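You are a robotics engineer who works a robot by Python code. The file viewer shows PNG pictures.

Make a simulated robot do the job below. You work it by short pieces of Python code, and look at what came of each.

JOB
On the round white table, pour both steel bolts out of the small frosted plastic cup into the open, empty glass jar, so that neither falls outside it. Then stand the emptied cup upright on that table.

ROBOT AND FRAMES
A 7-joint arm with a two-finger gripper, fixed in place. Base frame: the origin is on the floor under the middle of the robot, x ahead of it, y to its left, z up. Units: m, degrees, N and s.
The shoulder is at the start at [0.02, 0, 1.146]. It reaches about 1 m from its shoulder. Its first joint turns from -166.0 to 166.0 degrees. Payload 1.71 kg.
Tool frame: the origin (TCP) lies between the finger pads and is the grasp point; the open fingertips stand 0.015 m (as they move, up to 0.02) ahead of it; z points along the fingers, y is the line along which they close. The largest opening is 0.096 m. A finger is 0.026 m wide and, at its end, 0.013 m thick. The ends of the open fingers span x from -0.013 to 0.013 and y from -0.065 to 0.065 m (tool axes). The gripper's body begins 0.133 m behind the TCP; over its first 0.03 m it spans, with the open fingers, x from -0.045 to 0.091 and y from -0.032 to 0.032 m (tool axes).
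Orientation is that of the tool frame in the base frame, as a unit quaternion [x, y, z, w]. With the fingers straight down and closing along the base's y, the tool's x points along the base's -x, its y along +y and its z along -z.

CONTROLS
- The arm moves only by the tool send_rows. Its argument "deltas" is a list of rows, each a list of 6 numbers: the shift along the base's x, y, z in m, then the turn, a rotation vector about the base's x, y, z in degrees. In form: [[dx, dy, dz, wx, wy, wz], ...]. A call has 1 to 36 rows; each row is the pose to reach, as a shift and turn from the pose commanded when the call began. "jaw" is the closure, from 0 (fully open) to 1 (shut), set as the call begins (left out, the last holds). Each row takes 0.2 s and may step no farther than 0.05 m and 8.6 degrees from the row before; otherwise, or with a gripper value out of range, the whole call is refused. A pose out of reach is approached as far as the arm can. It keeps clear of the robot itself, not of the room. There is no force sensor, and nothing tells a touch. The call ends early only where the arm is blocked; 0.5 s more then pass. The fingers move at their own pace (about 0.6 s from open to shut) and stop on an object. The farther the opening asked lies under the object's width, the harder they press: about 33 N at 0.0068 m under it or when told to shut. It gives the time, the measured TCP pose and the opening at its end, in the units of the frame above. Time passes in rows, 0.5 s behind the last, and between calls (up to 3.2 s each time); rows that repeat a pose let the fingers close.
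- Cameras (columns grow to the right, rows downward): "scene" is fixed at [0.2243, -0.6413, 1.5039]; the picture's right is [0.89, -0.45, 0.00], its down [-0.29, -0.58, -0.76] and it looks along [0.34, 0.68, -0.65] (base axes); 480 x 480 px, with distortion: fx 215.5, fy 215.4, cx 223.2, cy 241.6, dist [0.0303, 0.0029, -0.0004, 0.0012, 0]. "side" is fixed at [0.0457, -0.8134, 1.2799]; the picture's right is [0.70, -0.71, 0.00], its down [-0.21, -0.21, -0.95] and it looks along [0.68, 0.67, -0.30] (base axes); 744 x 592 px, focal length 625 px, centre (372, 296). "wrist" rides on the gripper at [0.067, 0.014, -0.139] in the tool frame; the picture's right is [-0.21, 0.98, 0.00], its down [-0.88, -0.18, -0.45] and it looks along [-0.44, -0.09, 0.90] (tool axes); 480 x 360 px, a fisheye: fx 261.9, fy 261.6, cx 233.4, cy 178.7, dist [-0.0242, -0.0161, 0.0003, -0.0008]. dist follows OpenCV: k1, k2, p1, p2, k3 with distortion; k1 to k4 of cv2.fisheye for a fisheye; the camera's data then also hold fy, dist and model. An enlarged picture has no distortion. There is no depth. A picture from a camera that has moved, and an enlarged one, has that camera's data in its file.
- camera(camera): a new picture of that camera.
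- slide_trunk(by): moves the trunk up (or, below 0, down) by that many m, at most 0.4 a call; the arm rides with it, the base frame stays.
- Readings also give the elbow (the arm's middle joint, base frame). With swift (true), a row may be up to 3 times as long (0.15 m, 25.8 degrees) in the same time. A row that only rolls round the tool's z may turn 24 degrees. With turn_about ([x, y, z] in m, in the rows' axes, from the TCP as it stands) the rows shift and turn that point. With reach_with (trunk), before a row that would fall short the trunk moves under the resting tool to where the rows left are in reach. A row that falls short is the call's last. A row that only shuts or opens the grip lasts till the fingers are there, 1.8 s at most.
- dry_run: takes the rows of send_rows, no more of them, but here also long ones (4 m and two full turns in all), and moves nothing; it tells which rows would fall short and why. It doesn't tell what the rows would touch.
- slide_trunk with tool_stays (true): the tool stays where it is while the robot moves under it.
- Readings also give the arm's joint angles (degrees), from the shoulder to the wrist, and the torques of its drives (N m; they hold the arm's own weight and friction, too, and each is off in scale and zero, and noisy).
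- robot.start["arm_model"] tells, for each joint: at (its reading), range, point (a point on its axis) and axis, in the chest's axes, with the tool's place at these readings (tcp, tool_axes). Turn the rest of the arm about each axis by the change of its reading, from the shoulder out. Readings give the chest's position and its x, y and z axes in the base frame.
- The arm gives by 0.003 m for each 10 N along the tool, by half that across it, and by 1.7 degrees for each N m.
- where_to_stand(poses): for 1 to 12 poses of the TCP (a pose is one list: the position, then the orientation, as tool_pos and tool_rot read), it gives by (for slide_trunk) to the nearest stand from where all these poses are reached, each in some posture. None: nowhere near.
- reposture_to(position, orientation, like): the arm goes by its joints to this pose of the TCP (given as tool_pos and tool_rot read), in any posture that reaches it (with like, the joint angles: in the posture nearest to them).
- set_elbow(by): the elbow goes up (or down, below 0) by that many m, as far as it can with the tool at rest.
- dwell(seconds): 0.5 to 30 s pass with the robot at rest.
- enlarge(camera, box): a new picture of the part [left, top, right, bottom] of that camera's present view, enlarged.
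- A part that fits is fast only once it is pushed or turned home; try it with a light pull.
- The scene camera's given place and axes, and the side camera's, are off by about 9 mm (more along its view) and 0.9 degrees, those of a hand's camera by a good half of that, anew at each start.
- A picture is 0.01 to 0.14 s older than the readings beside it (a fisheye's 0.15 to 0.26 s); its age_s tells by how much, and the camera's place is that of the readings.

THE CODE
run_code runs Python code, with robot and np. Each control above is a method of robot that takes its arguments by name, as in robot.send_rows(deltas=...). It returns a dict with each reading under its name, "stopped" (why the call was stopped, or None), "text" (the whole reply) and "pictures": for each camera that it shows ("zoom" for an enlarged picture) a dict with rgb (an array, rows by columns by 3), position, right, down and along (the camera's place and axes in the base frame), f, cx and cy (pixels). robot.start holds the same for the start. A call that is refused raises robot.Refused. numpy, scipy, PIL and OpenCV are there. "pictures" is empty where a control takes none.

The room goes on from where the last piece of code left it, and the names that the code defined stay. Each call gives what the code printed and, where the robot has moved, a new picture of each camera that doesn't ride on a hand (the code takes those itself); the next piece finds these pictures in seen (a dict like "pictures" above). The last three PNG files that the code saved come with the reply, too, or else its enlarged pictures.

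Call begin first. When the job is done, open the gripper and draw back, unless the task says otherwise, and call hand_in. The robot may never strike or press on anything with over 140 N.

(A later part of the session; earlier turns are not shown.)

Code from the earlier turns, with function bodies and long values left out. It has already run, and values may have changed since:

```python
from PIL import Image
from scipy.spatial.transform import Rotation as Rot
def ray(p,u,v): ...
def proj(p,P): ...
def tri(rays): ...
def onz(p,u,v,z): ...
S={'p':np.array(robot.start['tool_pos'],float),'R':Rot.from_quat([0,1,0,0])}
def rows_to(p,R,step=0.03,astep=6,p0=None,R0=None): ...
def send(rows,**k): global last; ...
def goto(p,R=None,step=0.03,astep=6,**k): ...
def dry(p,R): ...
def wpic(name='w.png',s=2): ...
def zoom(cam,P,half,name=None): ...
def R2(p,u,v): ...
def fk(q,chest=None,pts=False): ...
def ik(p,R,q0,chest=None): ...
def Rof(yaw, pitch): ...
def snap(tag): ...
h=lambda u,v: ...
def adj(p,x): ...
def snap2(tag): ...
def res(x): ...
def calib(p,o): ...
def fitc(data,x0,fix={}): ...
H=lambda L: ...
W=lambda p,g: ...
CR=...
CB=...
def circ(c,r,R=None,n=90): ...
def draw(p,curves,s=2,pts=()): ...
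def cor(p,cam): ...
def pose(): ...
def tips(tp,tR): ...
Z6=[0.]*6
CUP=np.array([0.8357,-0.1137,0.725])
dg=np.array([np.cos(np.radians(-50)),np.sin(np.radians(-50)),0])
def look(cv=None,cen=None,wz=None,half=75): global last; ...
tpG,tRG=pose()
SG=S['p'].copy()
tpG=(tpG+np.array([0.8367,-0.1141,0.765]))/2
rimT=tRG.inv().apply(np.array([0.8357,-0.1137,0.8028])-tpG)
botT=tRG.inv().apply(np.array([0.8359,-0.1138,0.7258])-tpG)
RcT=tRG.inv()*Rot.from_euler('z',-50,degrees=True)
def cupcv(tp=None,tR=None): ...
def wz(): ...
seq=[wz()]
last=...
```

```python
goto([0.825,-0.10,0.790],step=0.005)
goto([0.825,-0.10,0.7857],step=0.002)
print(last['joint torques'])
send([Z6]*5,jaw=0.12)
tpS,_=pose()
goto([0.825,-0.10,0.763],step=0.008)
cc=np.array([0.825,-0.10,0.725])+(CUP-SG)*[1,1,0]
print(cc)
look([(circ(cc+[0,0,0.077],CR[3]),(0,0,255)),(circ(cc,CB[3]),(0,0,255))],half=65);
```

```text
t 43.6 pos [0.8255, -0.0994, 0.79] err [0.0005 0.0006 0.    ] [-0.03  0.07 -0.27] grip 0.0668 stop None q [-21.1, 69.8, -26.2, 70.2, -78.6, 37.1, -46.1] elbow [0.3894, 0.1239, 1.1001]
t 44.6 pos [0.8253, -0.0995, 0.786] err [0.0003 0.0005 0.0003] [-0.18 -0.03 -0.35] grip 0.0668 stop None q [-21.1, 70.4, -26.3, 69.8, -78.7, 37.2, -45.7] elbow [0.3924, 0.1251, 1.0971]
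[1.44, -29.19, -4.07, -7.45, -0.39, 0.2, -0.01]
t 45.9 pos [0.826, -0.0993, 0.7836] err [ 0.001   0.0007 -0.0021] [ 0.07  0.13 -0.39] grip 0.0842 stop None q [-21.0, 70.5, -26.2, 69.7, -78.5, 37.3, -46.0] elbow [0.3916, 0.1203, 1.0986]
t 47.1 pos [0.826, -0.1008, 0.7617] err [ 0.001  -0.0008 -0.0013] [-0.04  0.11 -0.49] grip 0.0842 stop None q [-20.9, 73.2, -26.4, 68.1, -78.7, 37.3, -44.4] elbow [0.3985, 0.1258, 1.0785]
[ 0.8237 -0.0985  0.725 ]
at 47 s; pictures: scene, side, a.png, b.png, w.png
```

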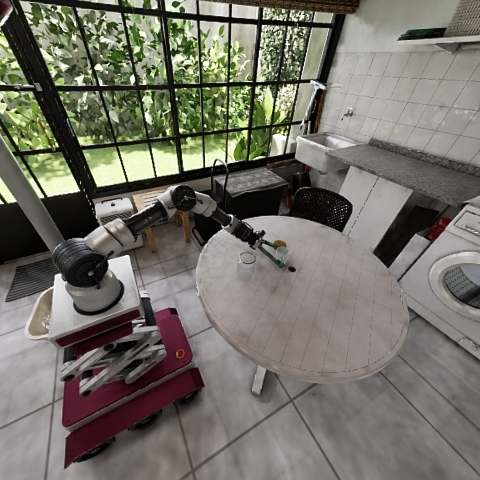

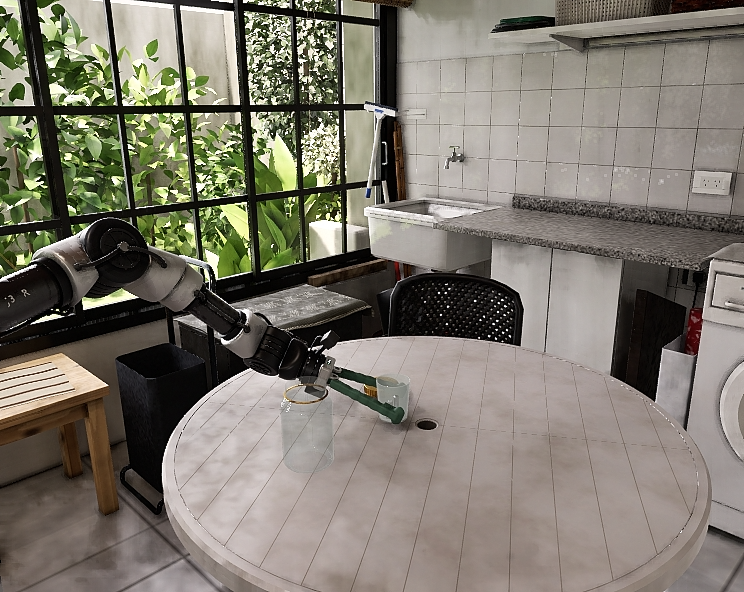

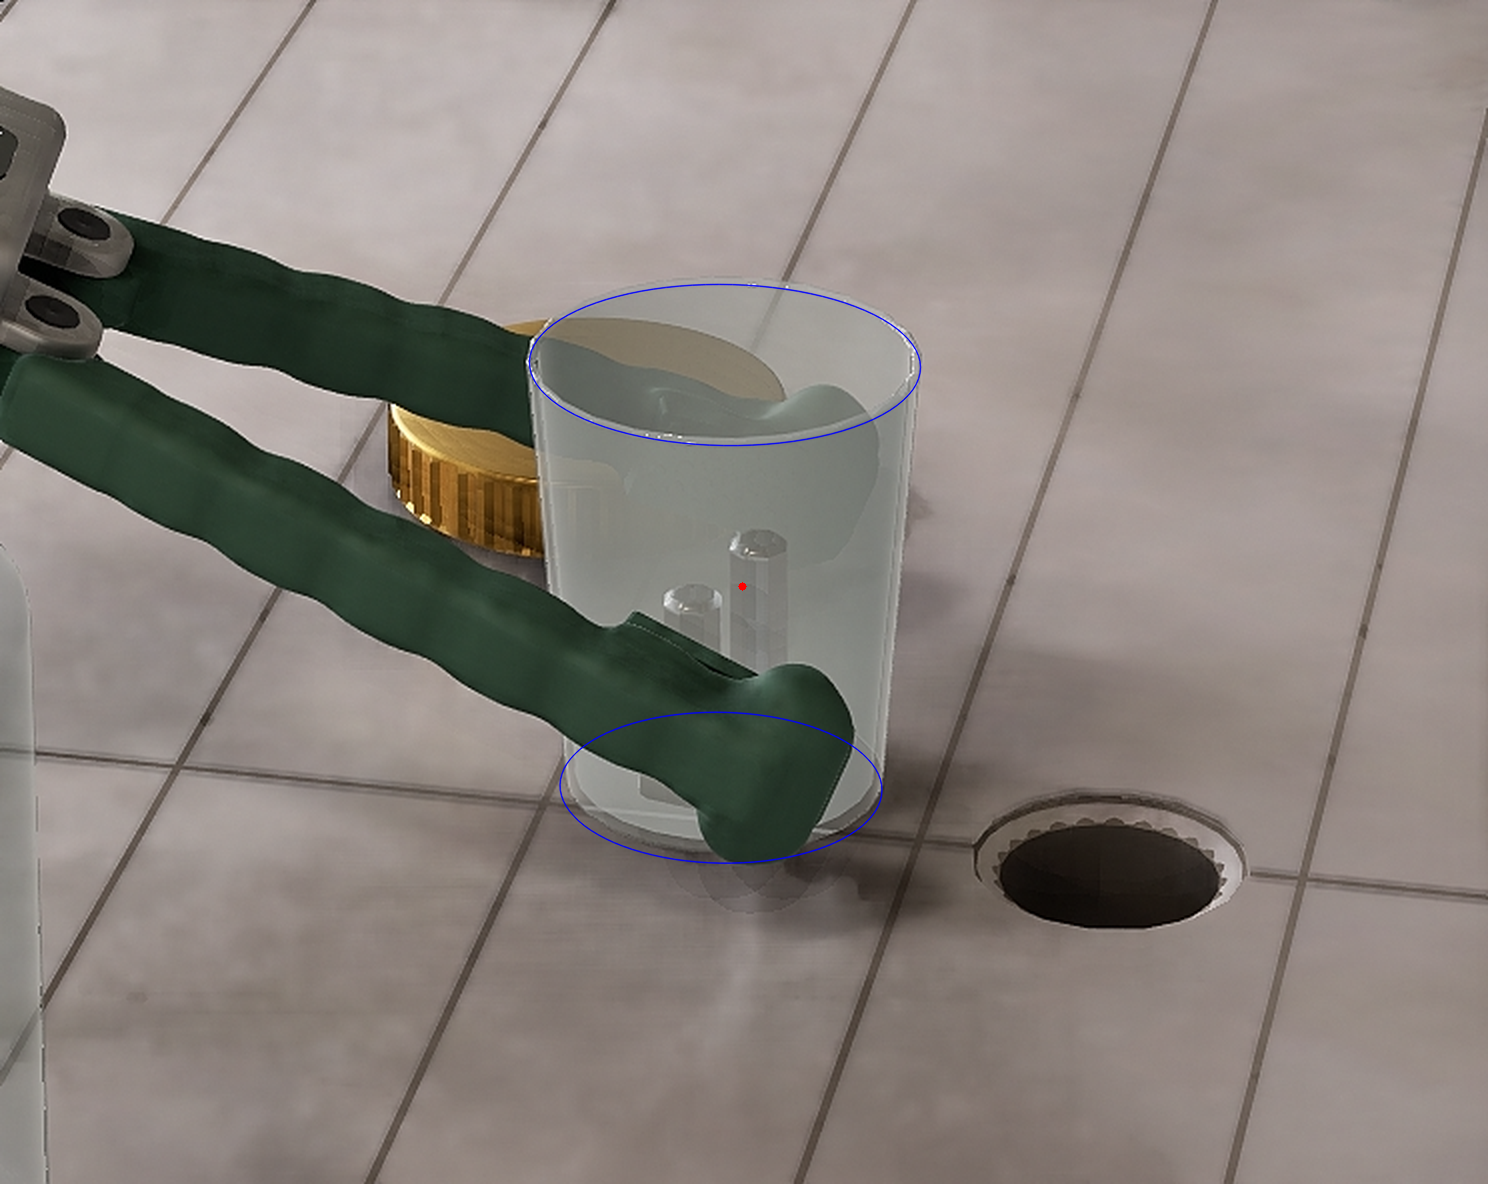

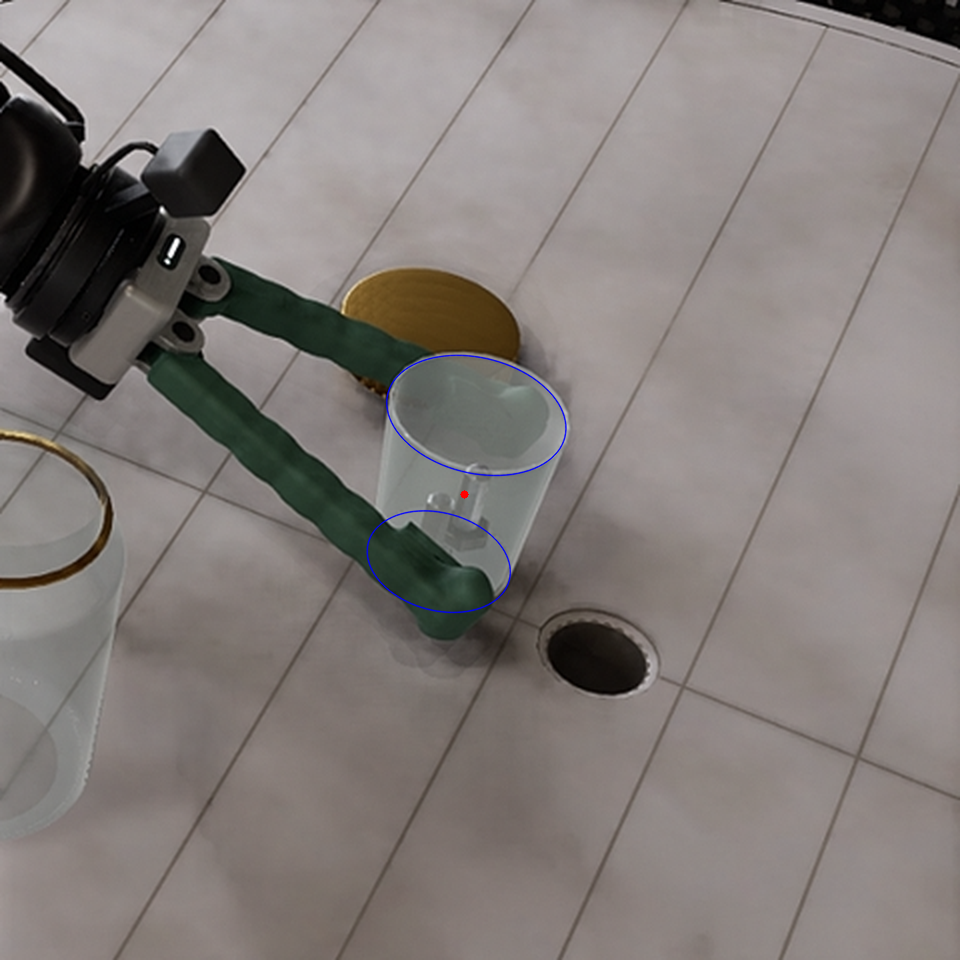

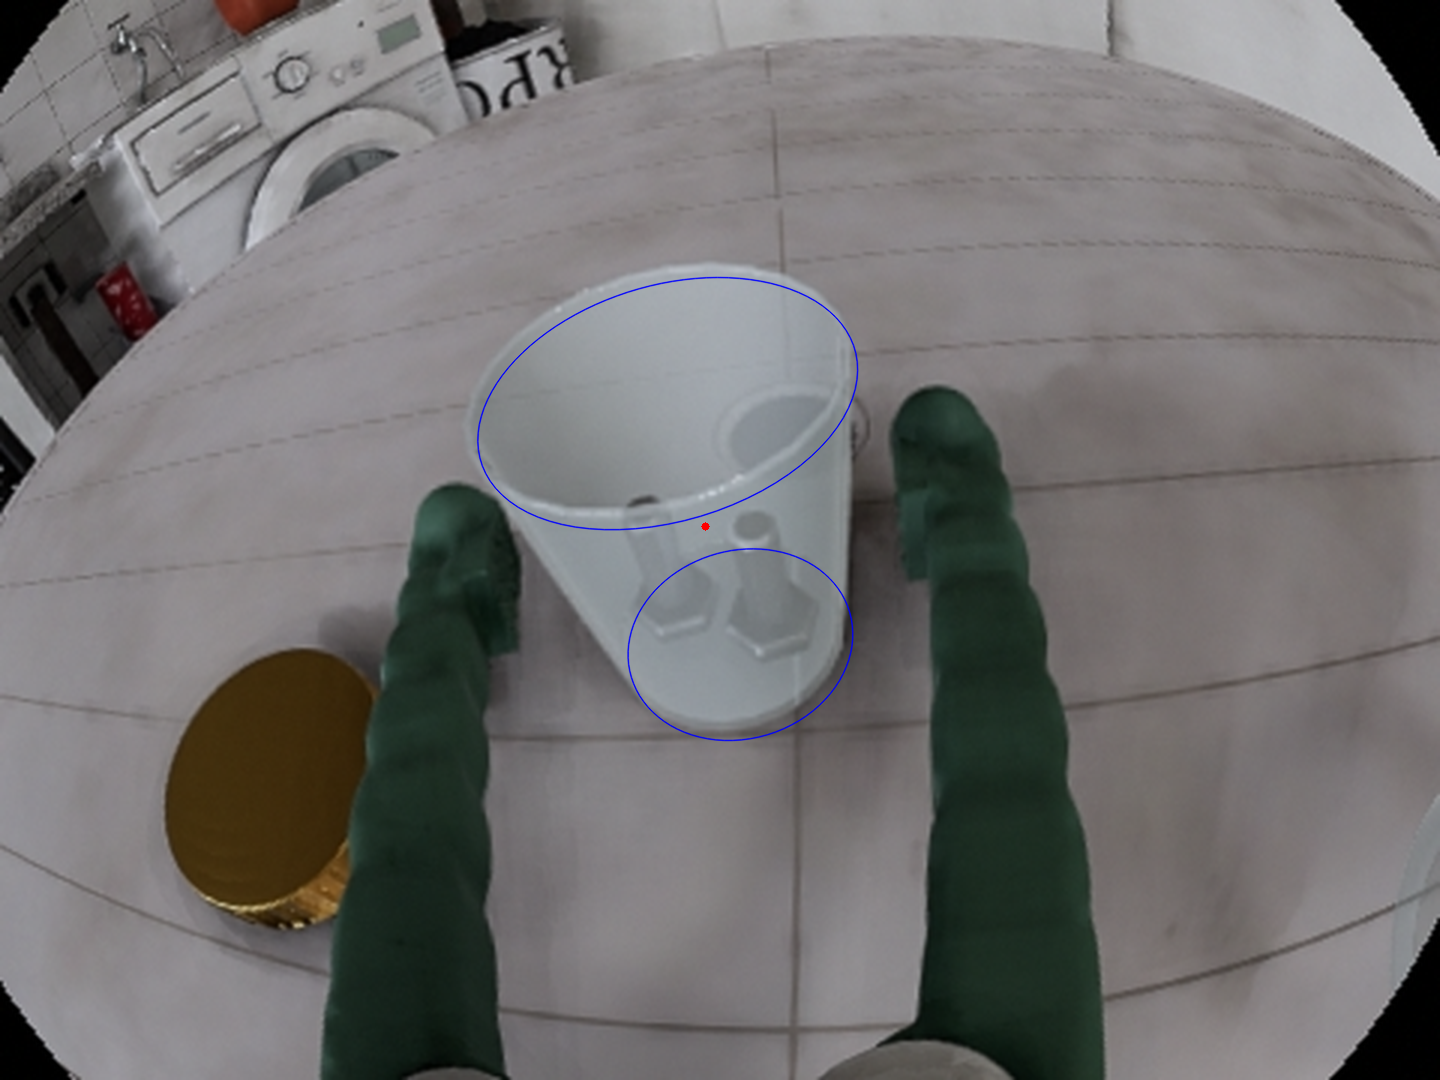

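```python
goto(S['p']-dg*0.0025+[0,0,0.001],step=0.003)
send([Z6]*5,jaw=1.0)
seq=[wz()]
for i in range(4):
    last=robot.dwell(seconds=0.7);print(last['t'],last['grip_width'],last['tool_pos'])
seq.append(wz())
tpG,tRG=pose();SG=S['p'].copy();RG=S['R']
cc=cc+[0.0007,0.0006,0.0005]
rimT=tRG.inv().apply(cc+[0,0,0.0772]-tpG);botT=tRG.inv().apply(cc-tpG);RcT=tRG.inv()*Rot.from_euler('z',-50,degrees=True)
print(rimT,botT)
goto(S['p']+[0,0,0.015],step=0.004);seq.append(wz())
look(cupcv(),half=65)
Image.fromarray(np.hstack([s_['rgb'] for s_ in seq])).save('b.png')
```

```text
t 47.6 pos [0.8243, -0.0977, 0.7641] err [0.0009 0.0004 0.0001] [ 0.   -0.01 -0.4 ] grip 0.0842 stop None q [-21.1, 72.9, -26.4, 68.6, -78.7, 37.3, -44.2] elbow [0.3937, 0.125, 1.0817]
t 49.4 pos [0.8245, -0.0977, 0.7643] err [0.0011 0.0004 0.0003] [ 0.17  0.26 -0.23] grip 0.0615 stop None q [-21.0, 72.6, -26.2, 68.7, -78.5, 37.1, -44.7] elbow [0.3947, 0.1243, 1.0829]
50.1 0.0615 [0.8246, -0.0977, 0.7643]
50.8 0.0615 [0.8246, -0.0977, 0.7643]
51.5 0.0615 [0.8246, -0.0978, 0.7643]
52.2 0.0615 [0.8246, -0.0978, 0.7643]
[ 0.0355  0.0002 -0.0146] [-0.0359  0.0001  0.0147]
t 53.5 pos [0.8235, -0.0978, 0.7799] err [0.0001 0.0003 0.0009] [ 0.29  0.38 -0.3 ] grip 0.0615 stop None q [-21.3, 70.8, -26.3, 70.0, -78.5, 37.0, -45.5] elbow [0.3889, 0.125, 1.0954]
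at 53 s; pictures: scene, side, a.png, w.png, b.png
```

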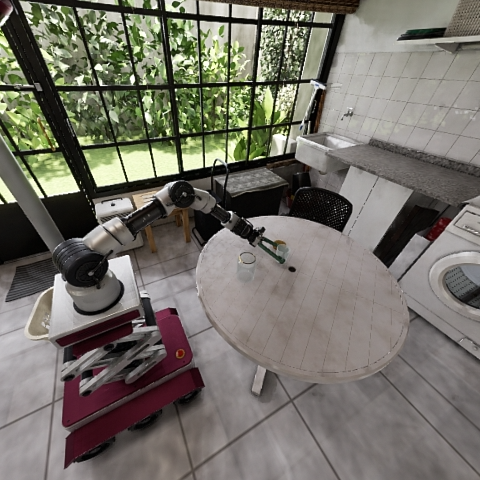

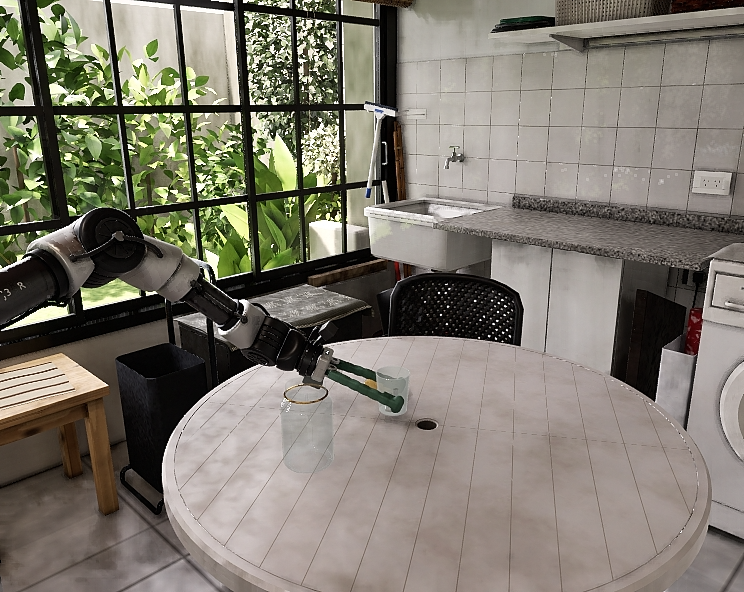

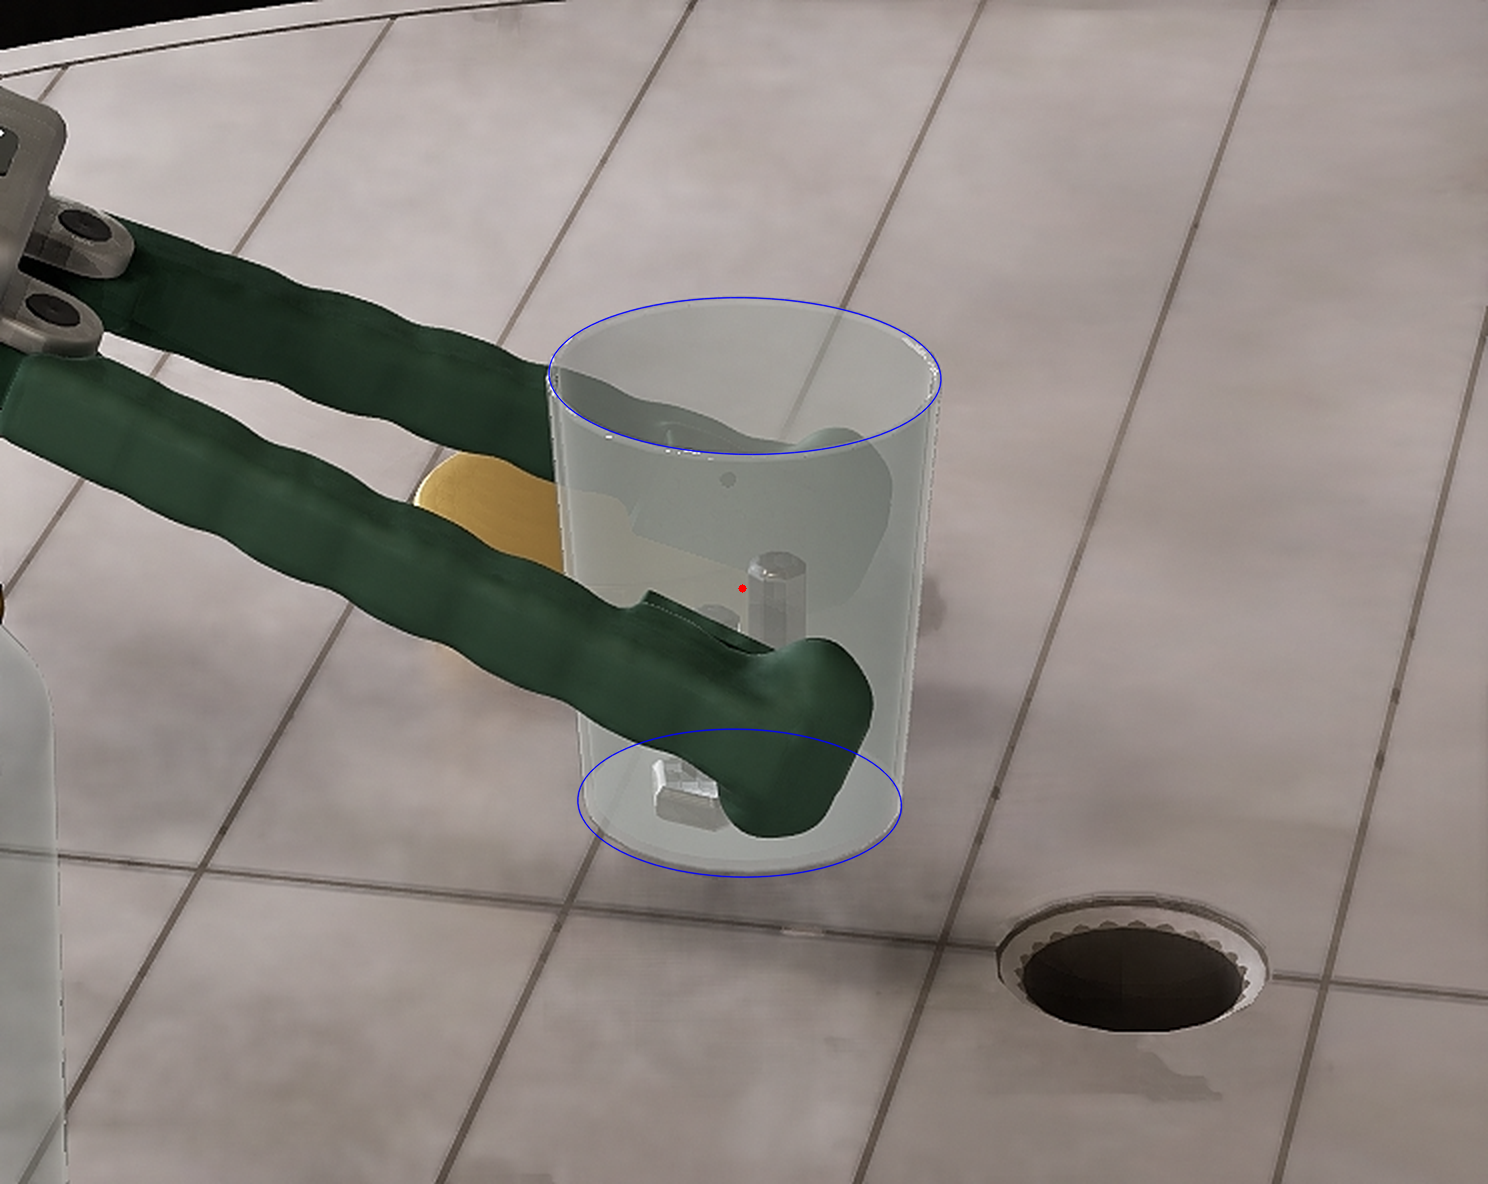

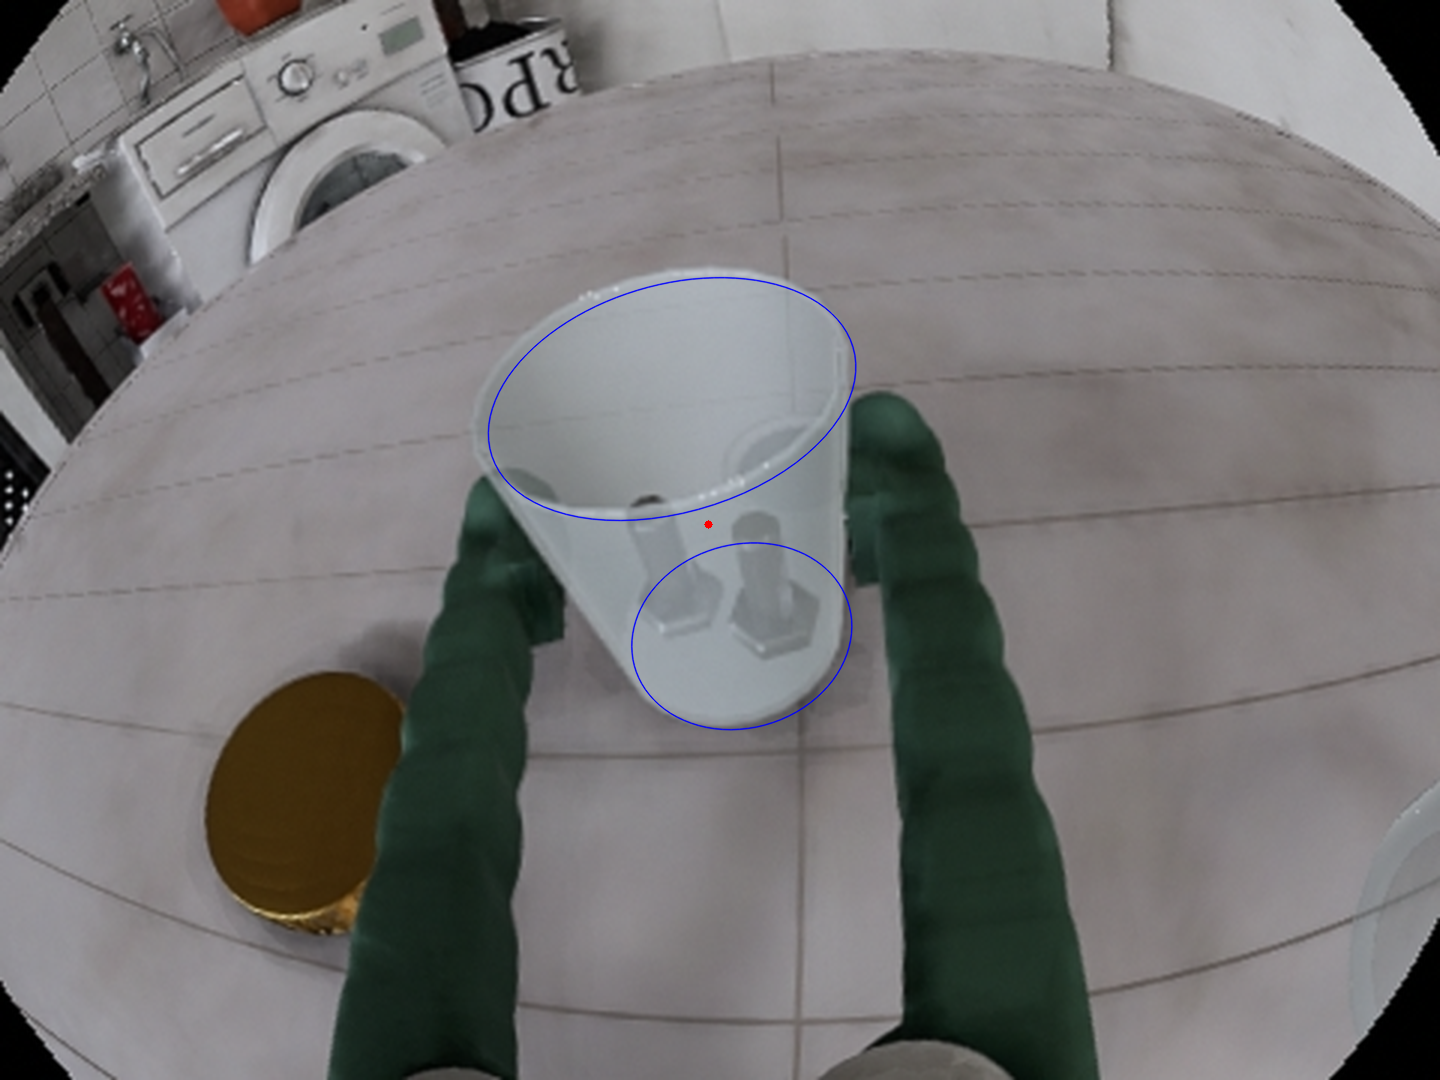

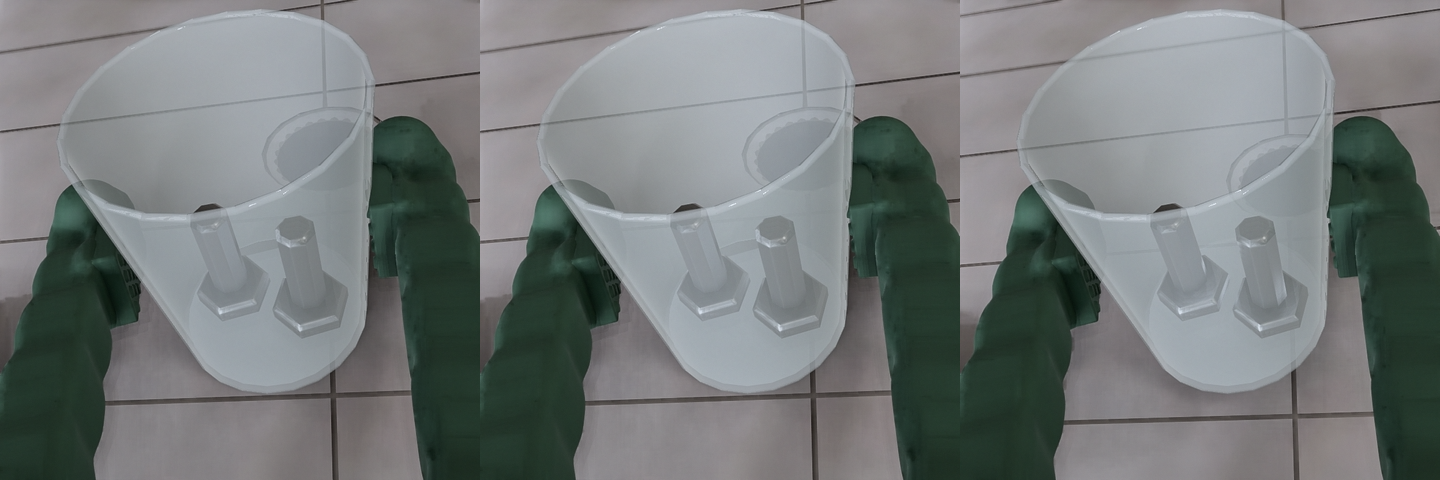

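```python
JC=np.array([0.6128,-0.1018]);JZ=0.864
lipT=rimT+RcT.apply([0.0321,0,0])
def Rcup(tilt,head=-90): return Rot.from_euler('z',head,degrees=True)*Rot.from_euler('y',tilt,degrees=True)
def toolpose(tilt,lip,head=-90):
    R=Rcup(tilt,head)*RcT.inv();return np.array(lip)-R.apply(lipT),R
from scipy.spatial import cKDTree
jarpts=np.vstack([circ([*JC,z],r,n=180) for z,r in [(0.864,0.0334),(0.864,0.030),(0.856,0.0334),(0.848,0.0365),(0.84,0.039),(0.83,0.044),(0.82,0.044),(0.80,0.044)]]);JTREE=cKDTree(jarpts)
cuppts=np.vstack([circ([0,0,-0.0772*f],0.0321-0.005*f,n=120) for f in np.linspace(0,1,40)]+[circ([0,0,-0.0772],r,n=60) for r in (0.005,0.012,0.02)])-[0.0321,0,0]
def clear(tilt,lip): return JTREE.query(Rcup(tilt).apply(cuppts)+lip)[0].min()
def lipat(tilt,back=0.016,m=0.006):
    z=0.97
    while z>0.866 and clear(tilt,np.array([JC[0],JC[1]+back,z-0.0005]))>m: z-=0.0005
    return np.array([JC[0],JC[1]+back,z])
for t in (0,20,40,50,60,70,80,90,100,110,120,130,140):
    L=lipat(t);p,R=toolpose(t,L);print(t,L,p,round(clear(t,L),4))
goto([0.81,-0.085,0.93],step=0.015)
p0,R0=toolpose(0,[JC[0],JC[1]+0.03,0.968])
print(p0);dry(p0,R0)
goto(p0,R0,step=0.012,astep=2.5)
rows=[]
for t in range(5,141,5):
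    p,R=toolpose(t,lipat(t)+[0,0,0.002]);rows.append([float(x) for x in np.r_[p-S['p'],(R*S['R'].inv()).as_rotvec(degrees=True)]])
print(robot.dry_run(deltas=rows)['text'])
jarcv=[(circ([*JC,JZ],0.0334),(255,0,255)),(circ([*JC,0.848],0.0364),(255,0,255))]
look(cupcv()+jarcv,half=90);
```

```text
0 [ 0.6128 -0.0858  0.9475] [ 0.613  -0.0538  0.9091] 0.0063
20 [ 0.6128 -0.0858  0.9185] [ 0.613  -0.0426  0.8934] 0.006
40 [ 0.6128 -0.0858  0.891 ] [ 0.613  -0.0366  0.8822] 0.0061
50 [ 0.6128 -0.0858  0.8845] [ 0.613  -0.0358  0.8844] 0.0062
60 [ 0.6128 -0.0858  0.8795] [ 0.613  -0.0365  0.888 ] 0.0062
70 [ 0.6128 -0.0858  0.8755] [ 0.613  -0.0388  0.8925] 0.0062
80 [ 0.6128 -0.0858  0.872 ] [ 0.613  -0.0424  0.8969] 0.0061
90 [ 0.6128 -0.0858  0.8695] [ 0.613  -0.0474  0.9015] 0.0064
100 [ 0.6128 -0.0858  0.867 ] [ 0.613  -0.0535  0.9052] 0.0063
110 [ 0.6128 -0.0858  0.8655] [ 0.613  -0.0607  0.9087] 0.007
120 [ 0.6128 -0.0858  0.8655] [ 0.613  -0.0686  0.9124] 0.0091
130 [ 0.6128 -0.0858  0.8655] [ 0.613  -0.077   0.9147] 0.0098
140 [ 0.6128 -0.0858  0.8655] [ 0.613  -0.0857  0.9155] 0.0094
t 56.0 pos [0.8083, -0.0833, 0.9293] err [-0.0017  0.0017 -0.0007] [ 0.29  0.38 -0.3 ] grip 0.0615 stop None q [-22.6, 53.6, -24.1, 76.9, -74.2, 40.0, -59.6] elbow [0.3454, 0.118, 1.2051]
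[ 0.613  -0.0398  0.9296]
every row is in reach
t 60.0 pos [0.6131, -0.0396, 0.9287] err [ 0.0001  0.0002 -0.0009] [-0.28  0.29  0.07] grip 0.0615 stop None q [-31.7, 51.4, -21.5, 81.5, -48.6, 79.3, -51.7] elbow [0.3116, 0.1636, 1.2182]
every row is in reach
at 60 s; pictures: scene, side, a.png, b.png, w.png
```

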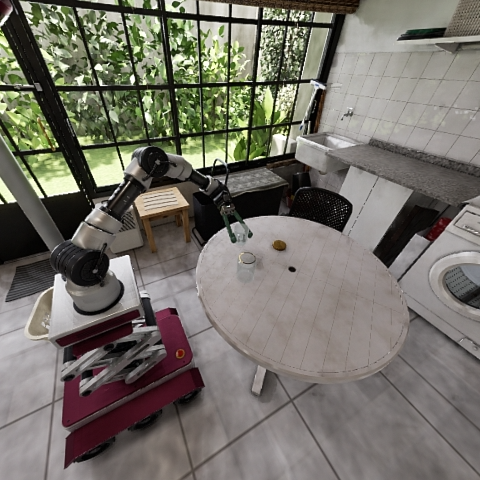

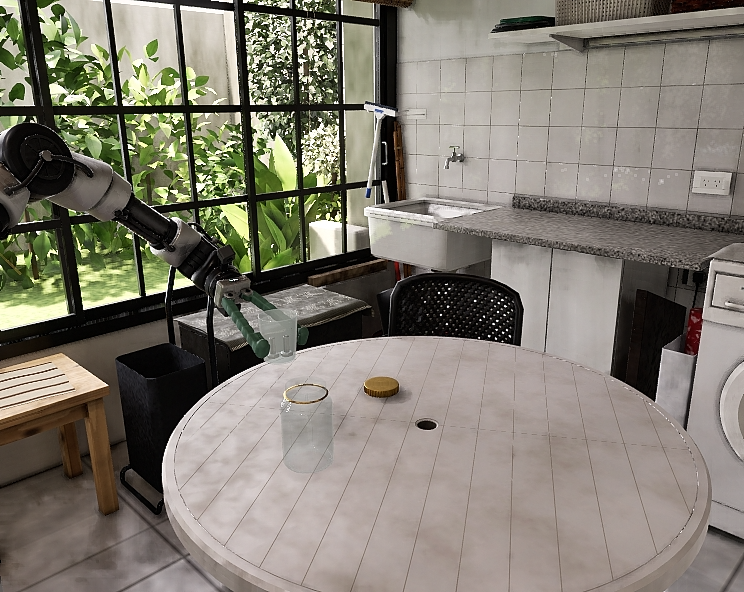

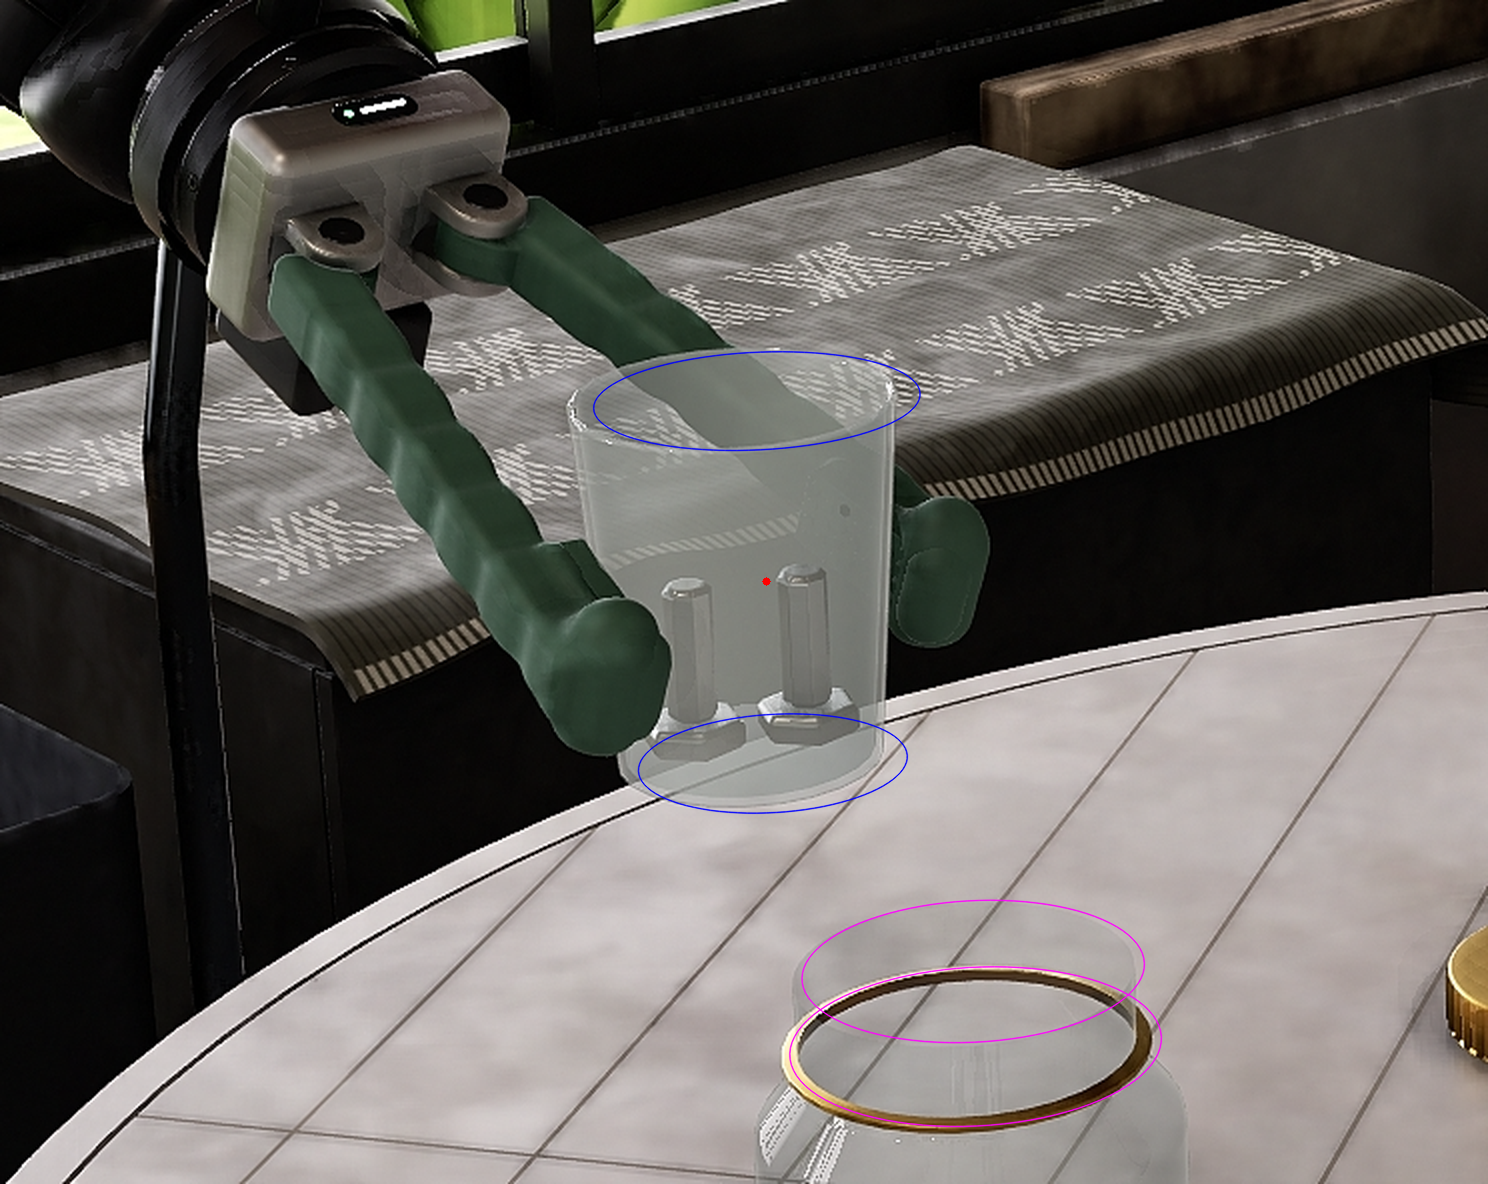

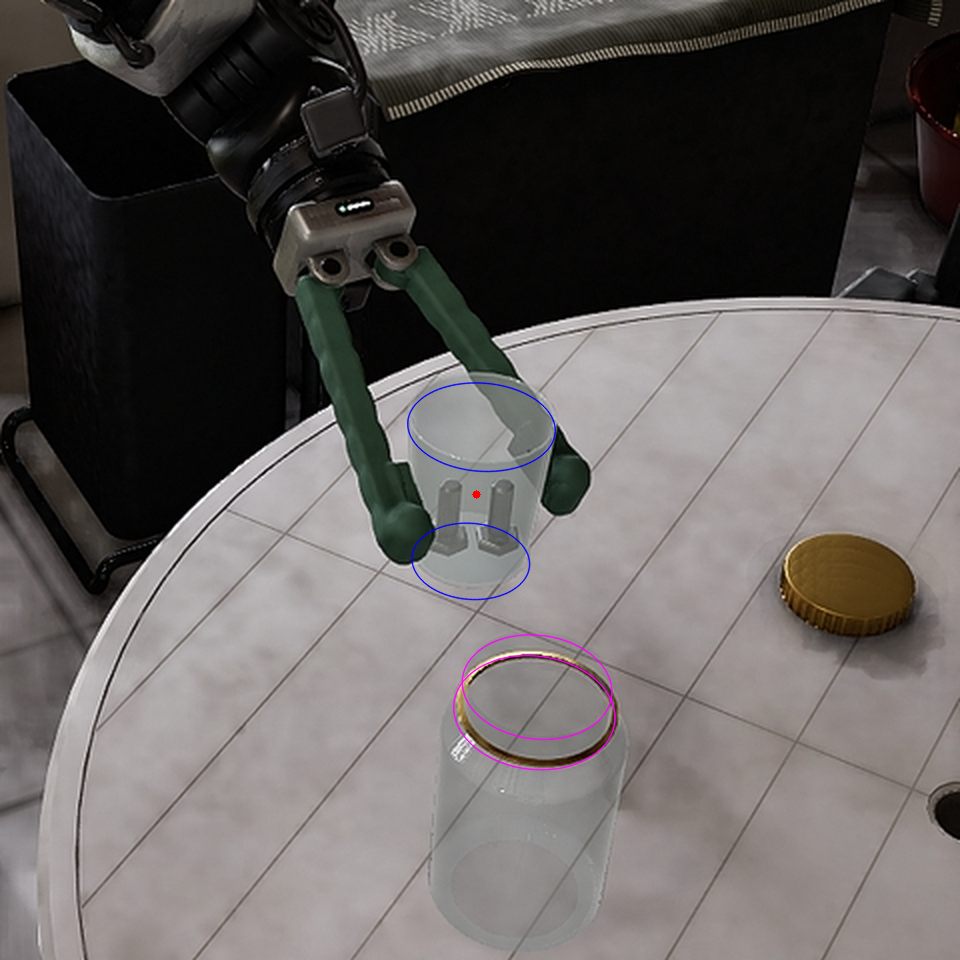

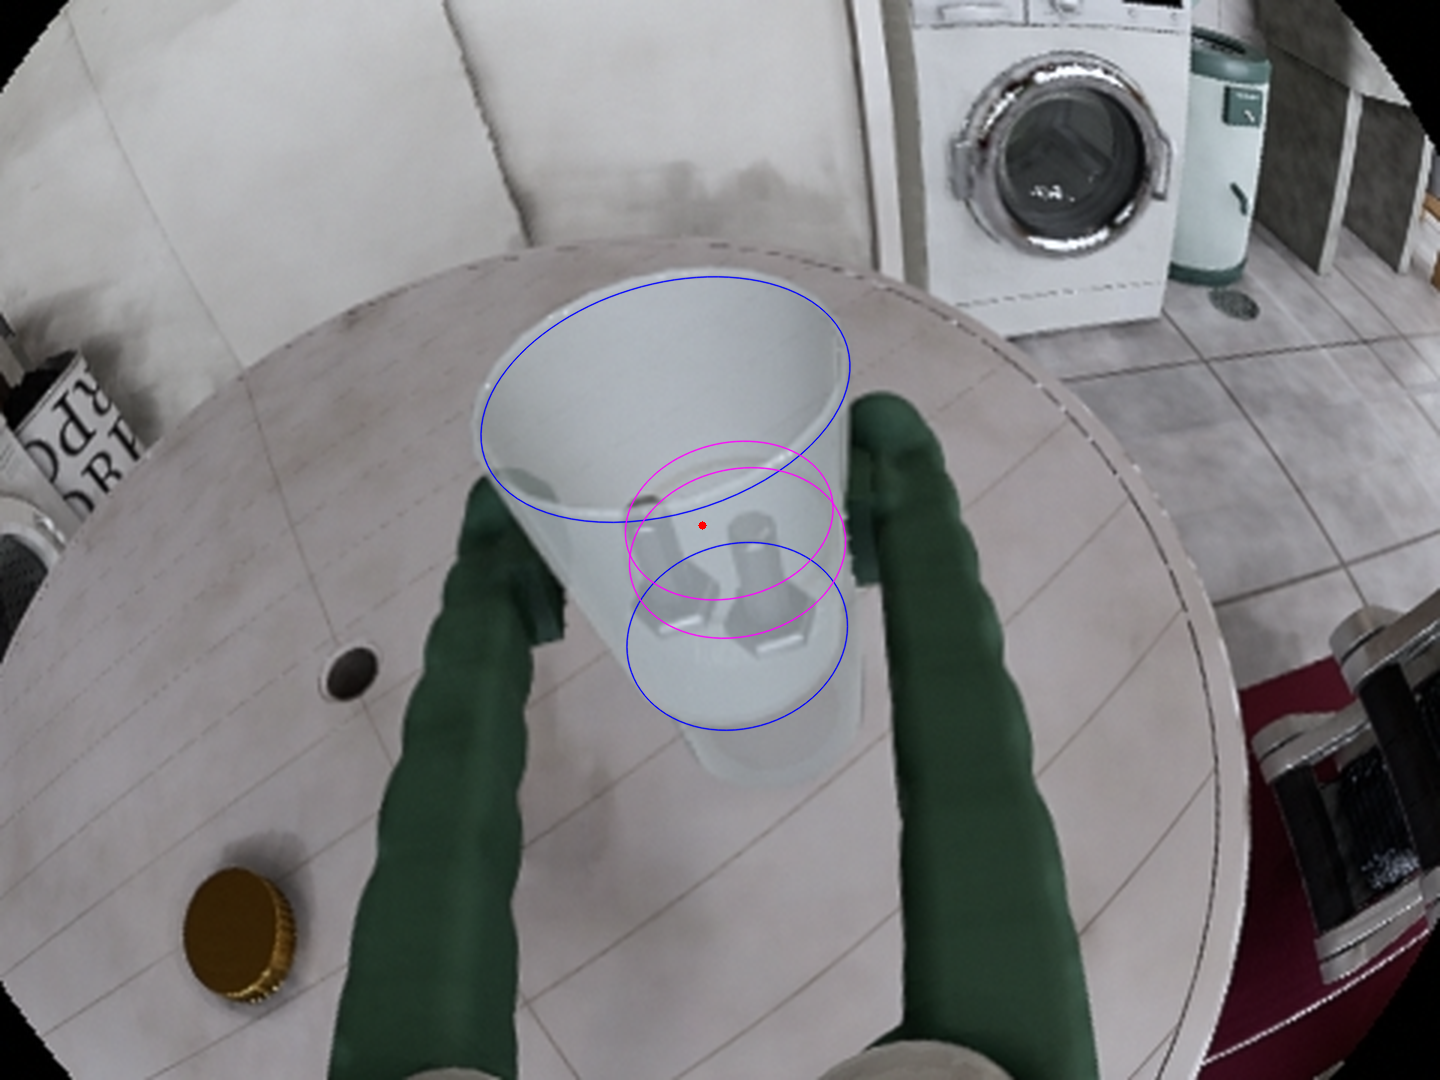

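```python
OFF=np.zeros(3)
def tiltrows(ts,lipf):
    rows=[]
    for t in ts:
        p,R=toolpose(t,lipf(t)+OFF);rows.append(np.r_[p-S['p'],(R*S['R'].inv()).as_rotvec(degrees=True)])
    return rows
L0=np.array([JC[0],JC[1]+0.03,0.968]);L60=lipat(60)+[0,0,0.010]
def lf(t):
    a=t/60;L=L0*(1-a)+L60*a
    return L
print([round(clear(t,lf(t)),3) for t in range(0,61,5)])
send(tiltrows(np.linspace(2,60,30),lf))
last=robot.dwell(seconds=0.6)
A,B,Wp=look(cupcv()+jarcv,cen=np.array([0.613,-0.075,0.895]),half=65);
```

```text
[np.float64(0.027), np.float64(0.022), np.float64(0.02), np.float64(0.021), np.float64(0.024), np.float64(0.026), np.float64(0.027), np.float64(0.027), np.float64(0.027), np.float64(0.025), np.float64(0.022), np.float64(0.019), np.float64(0.015)]
t 66.5 pos [0.6132, -0.0361, 0.898] err [ 0.0002  0.0004 -0.    ] [ 0.   -0.16  0.11] grip 0.0615 stop None q [2.2, 35.4, 3.1, 85.3, -11.1, 59.0, -83.9] elbow [0.2855, -0.0082, 1.2992]
at 67 s; pictures: scene, side, a.png, b.png, w.png
```

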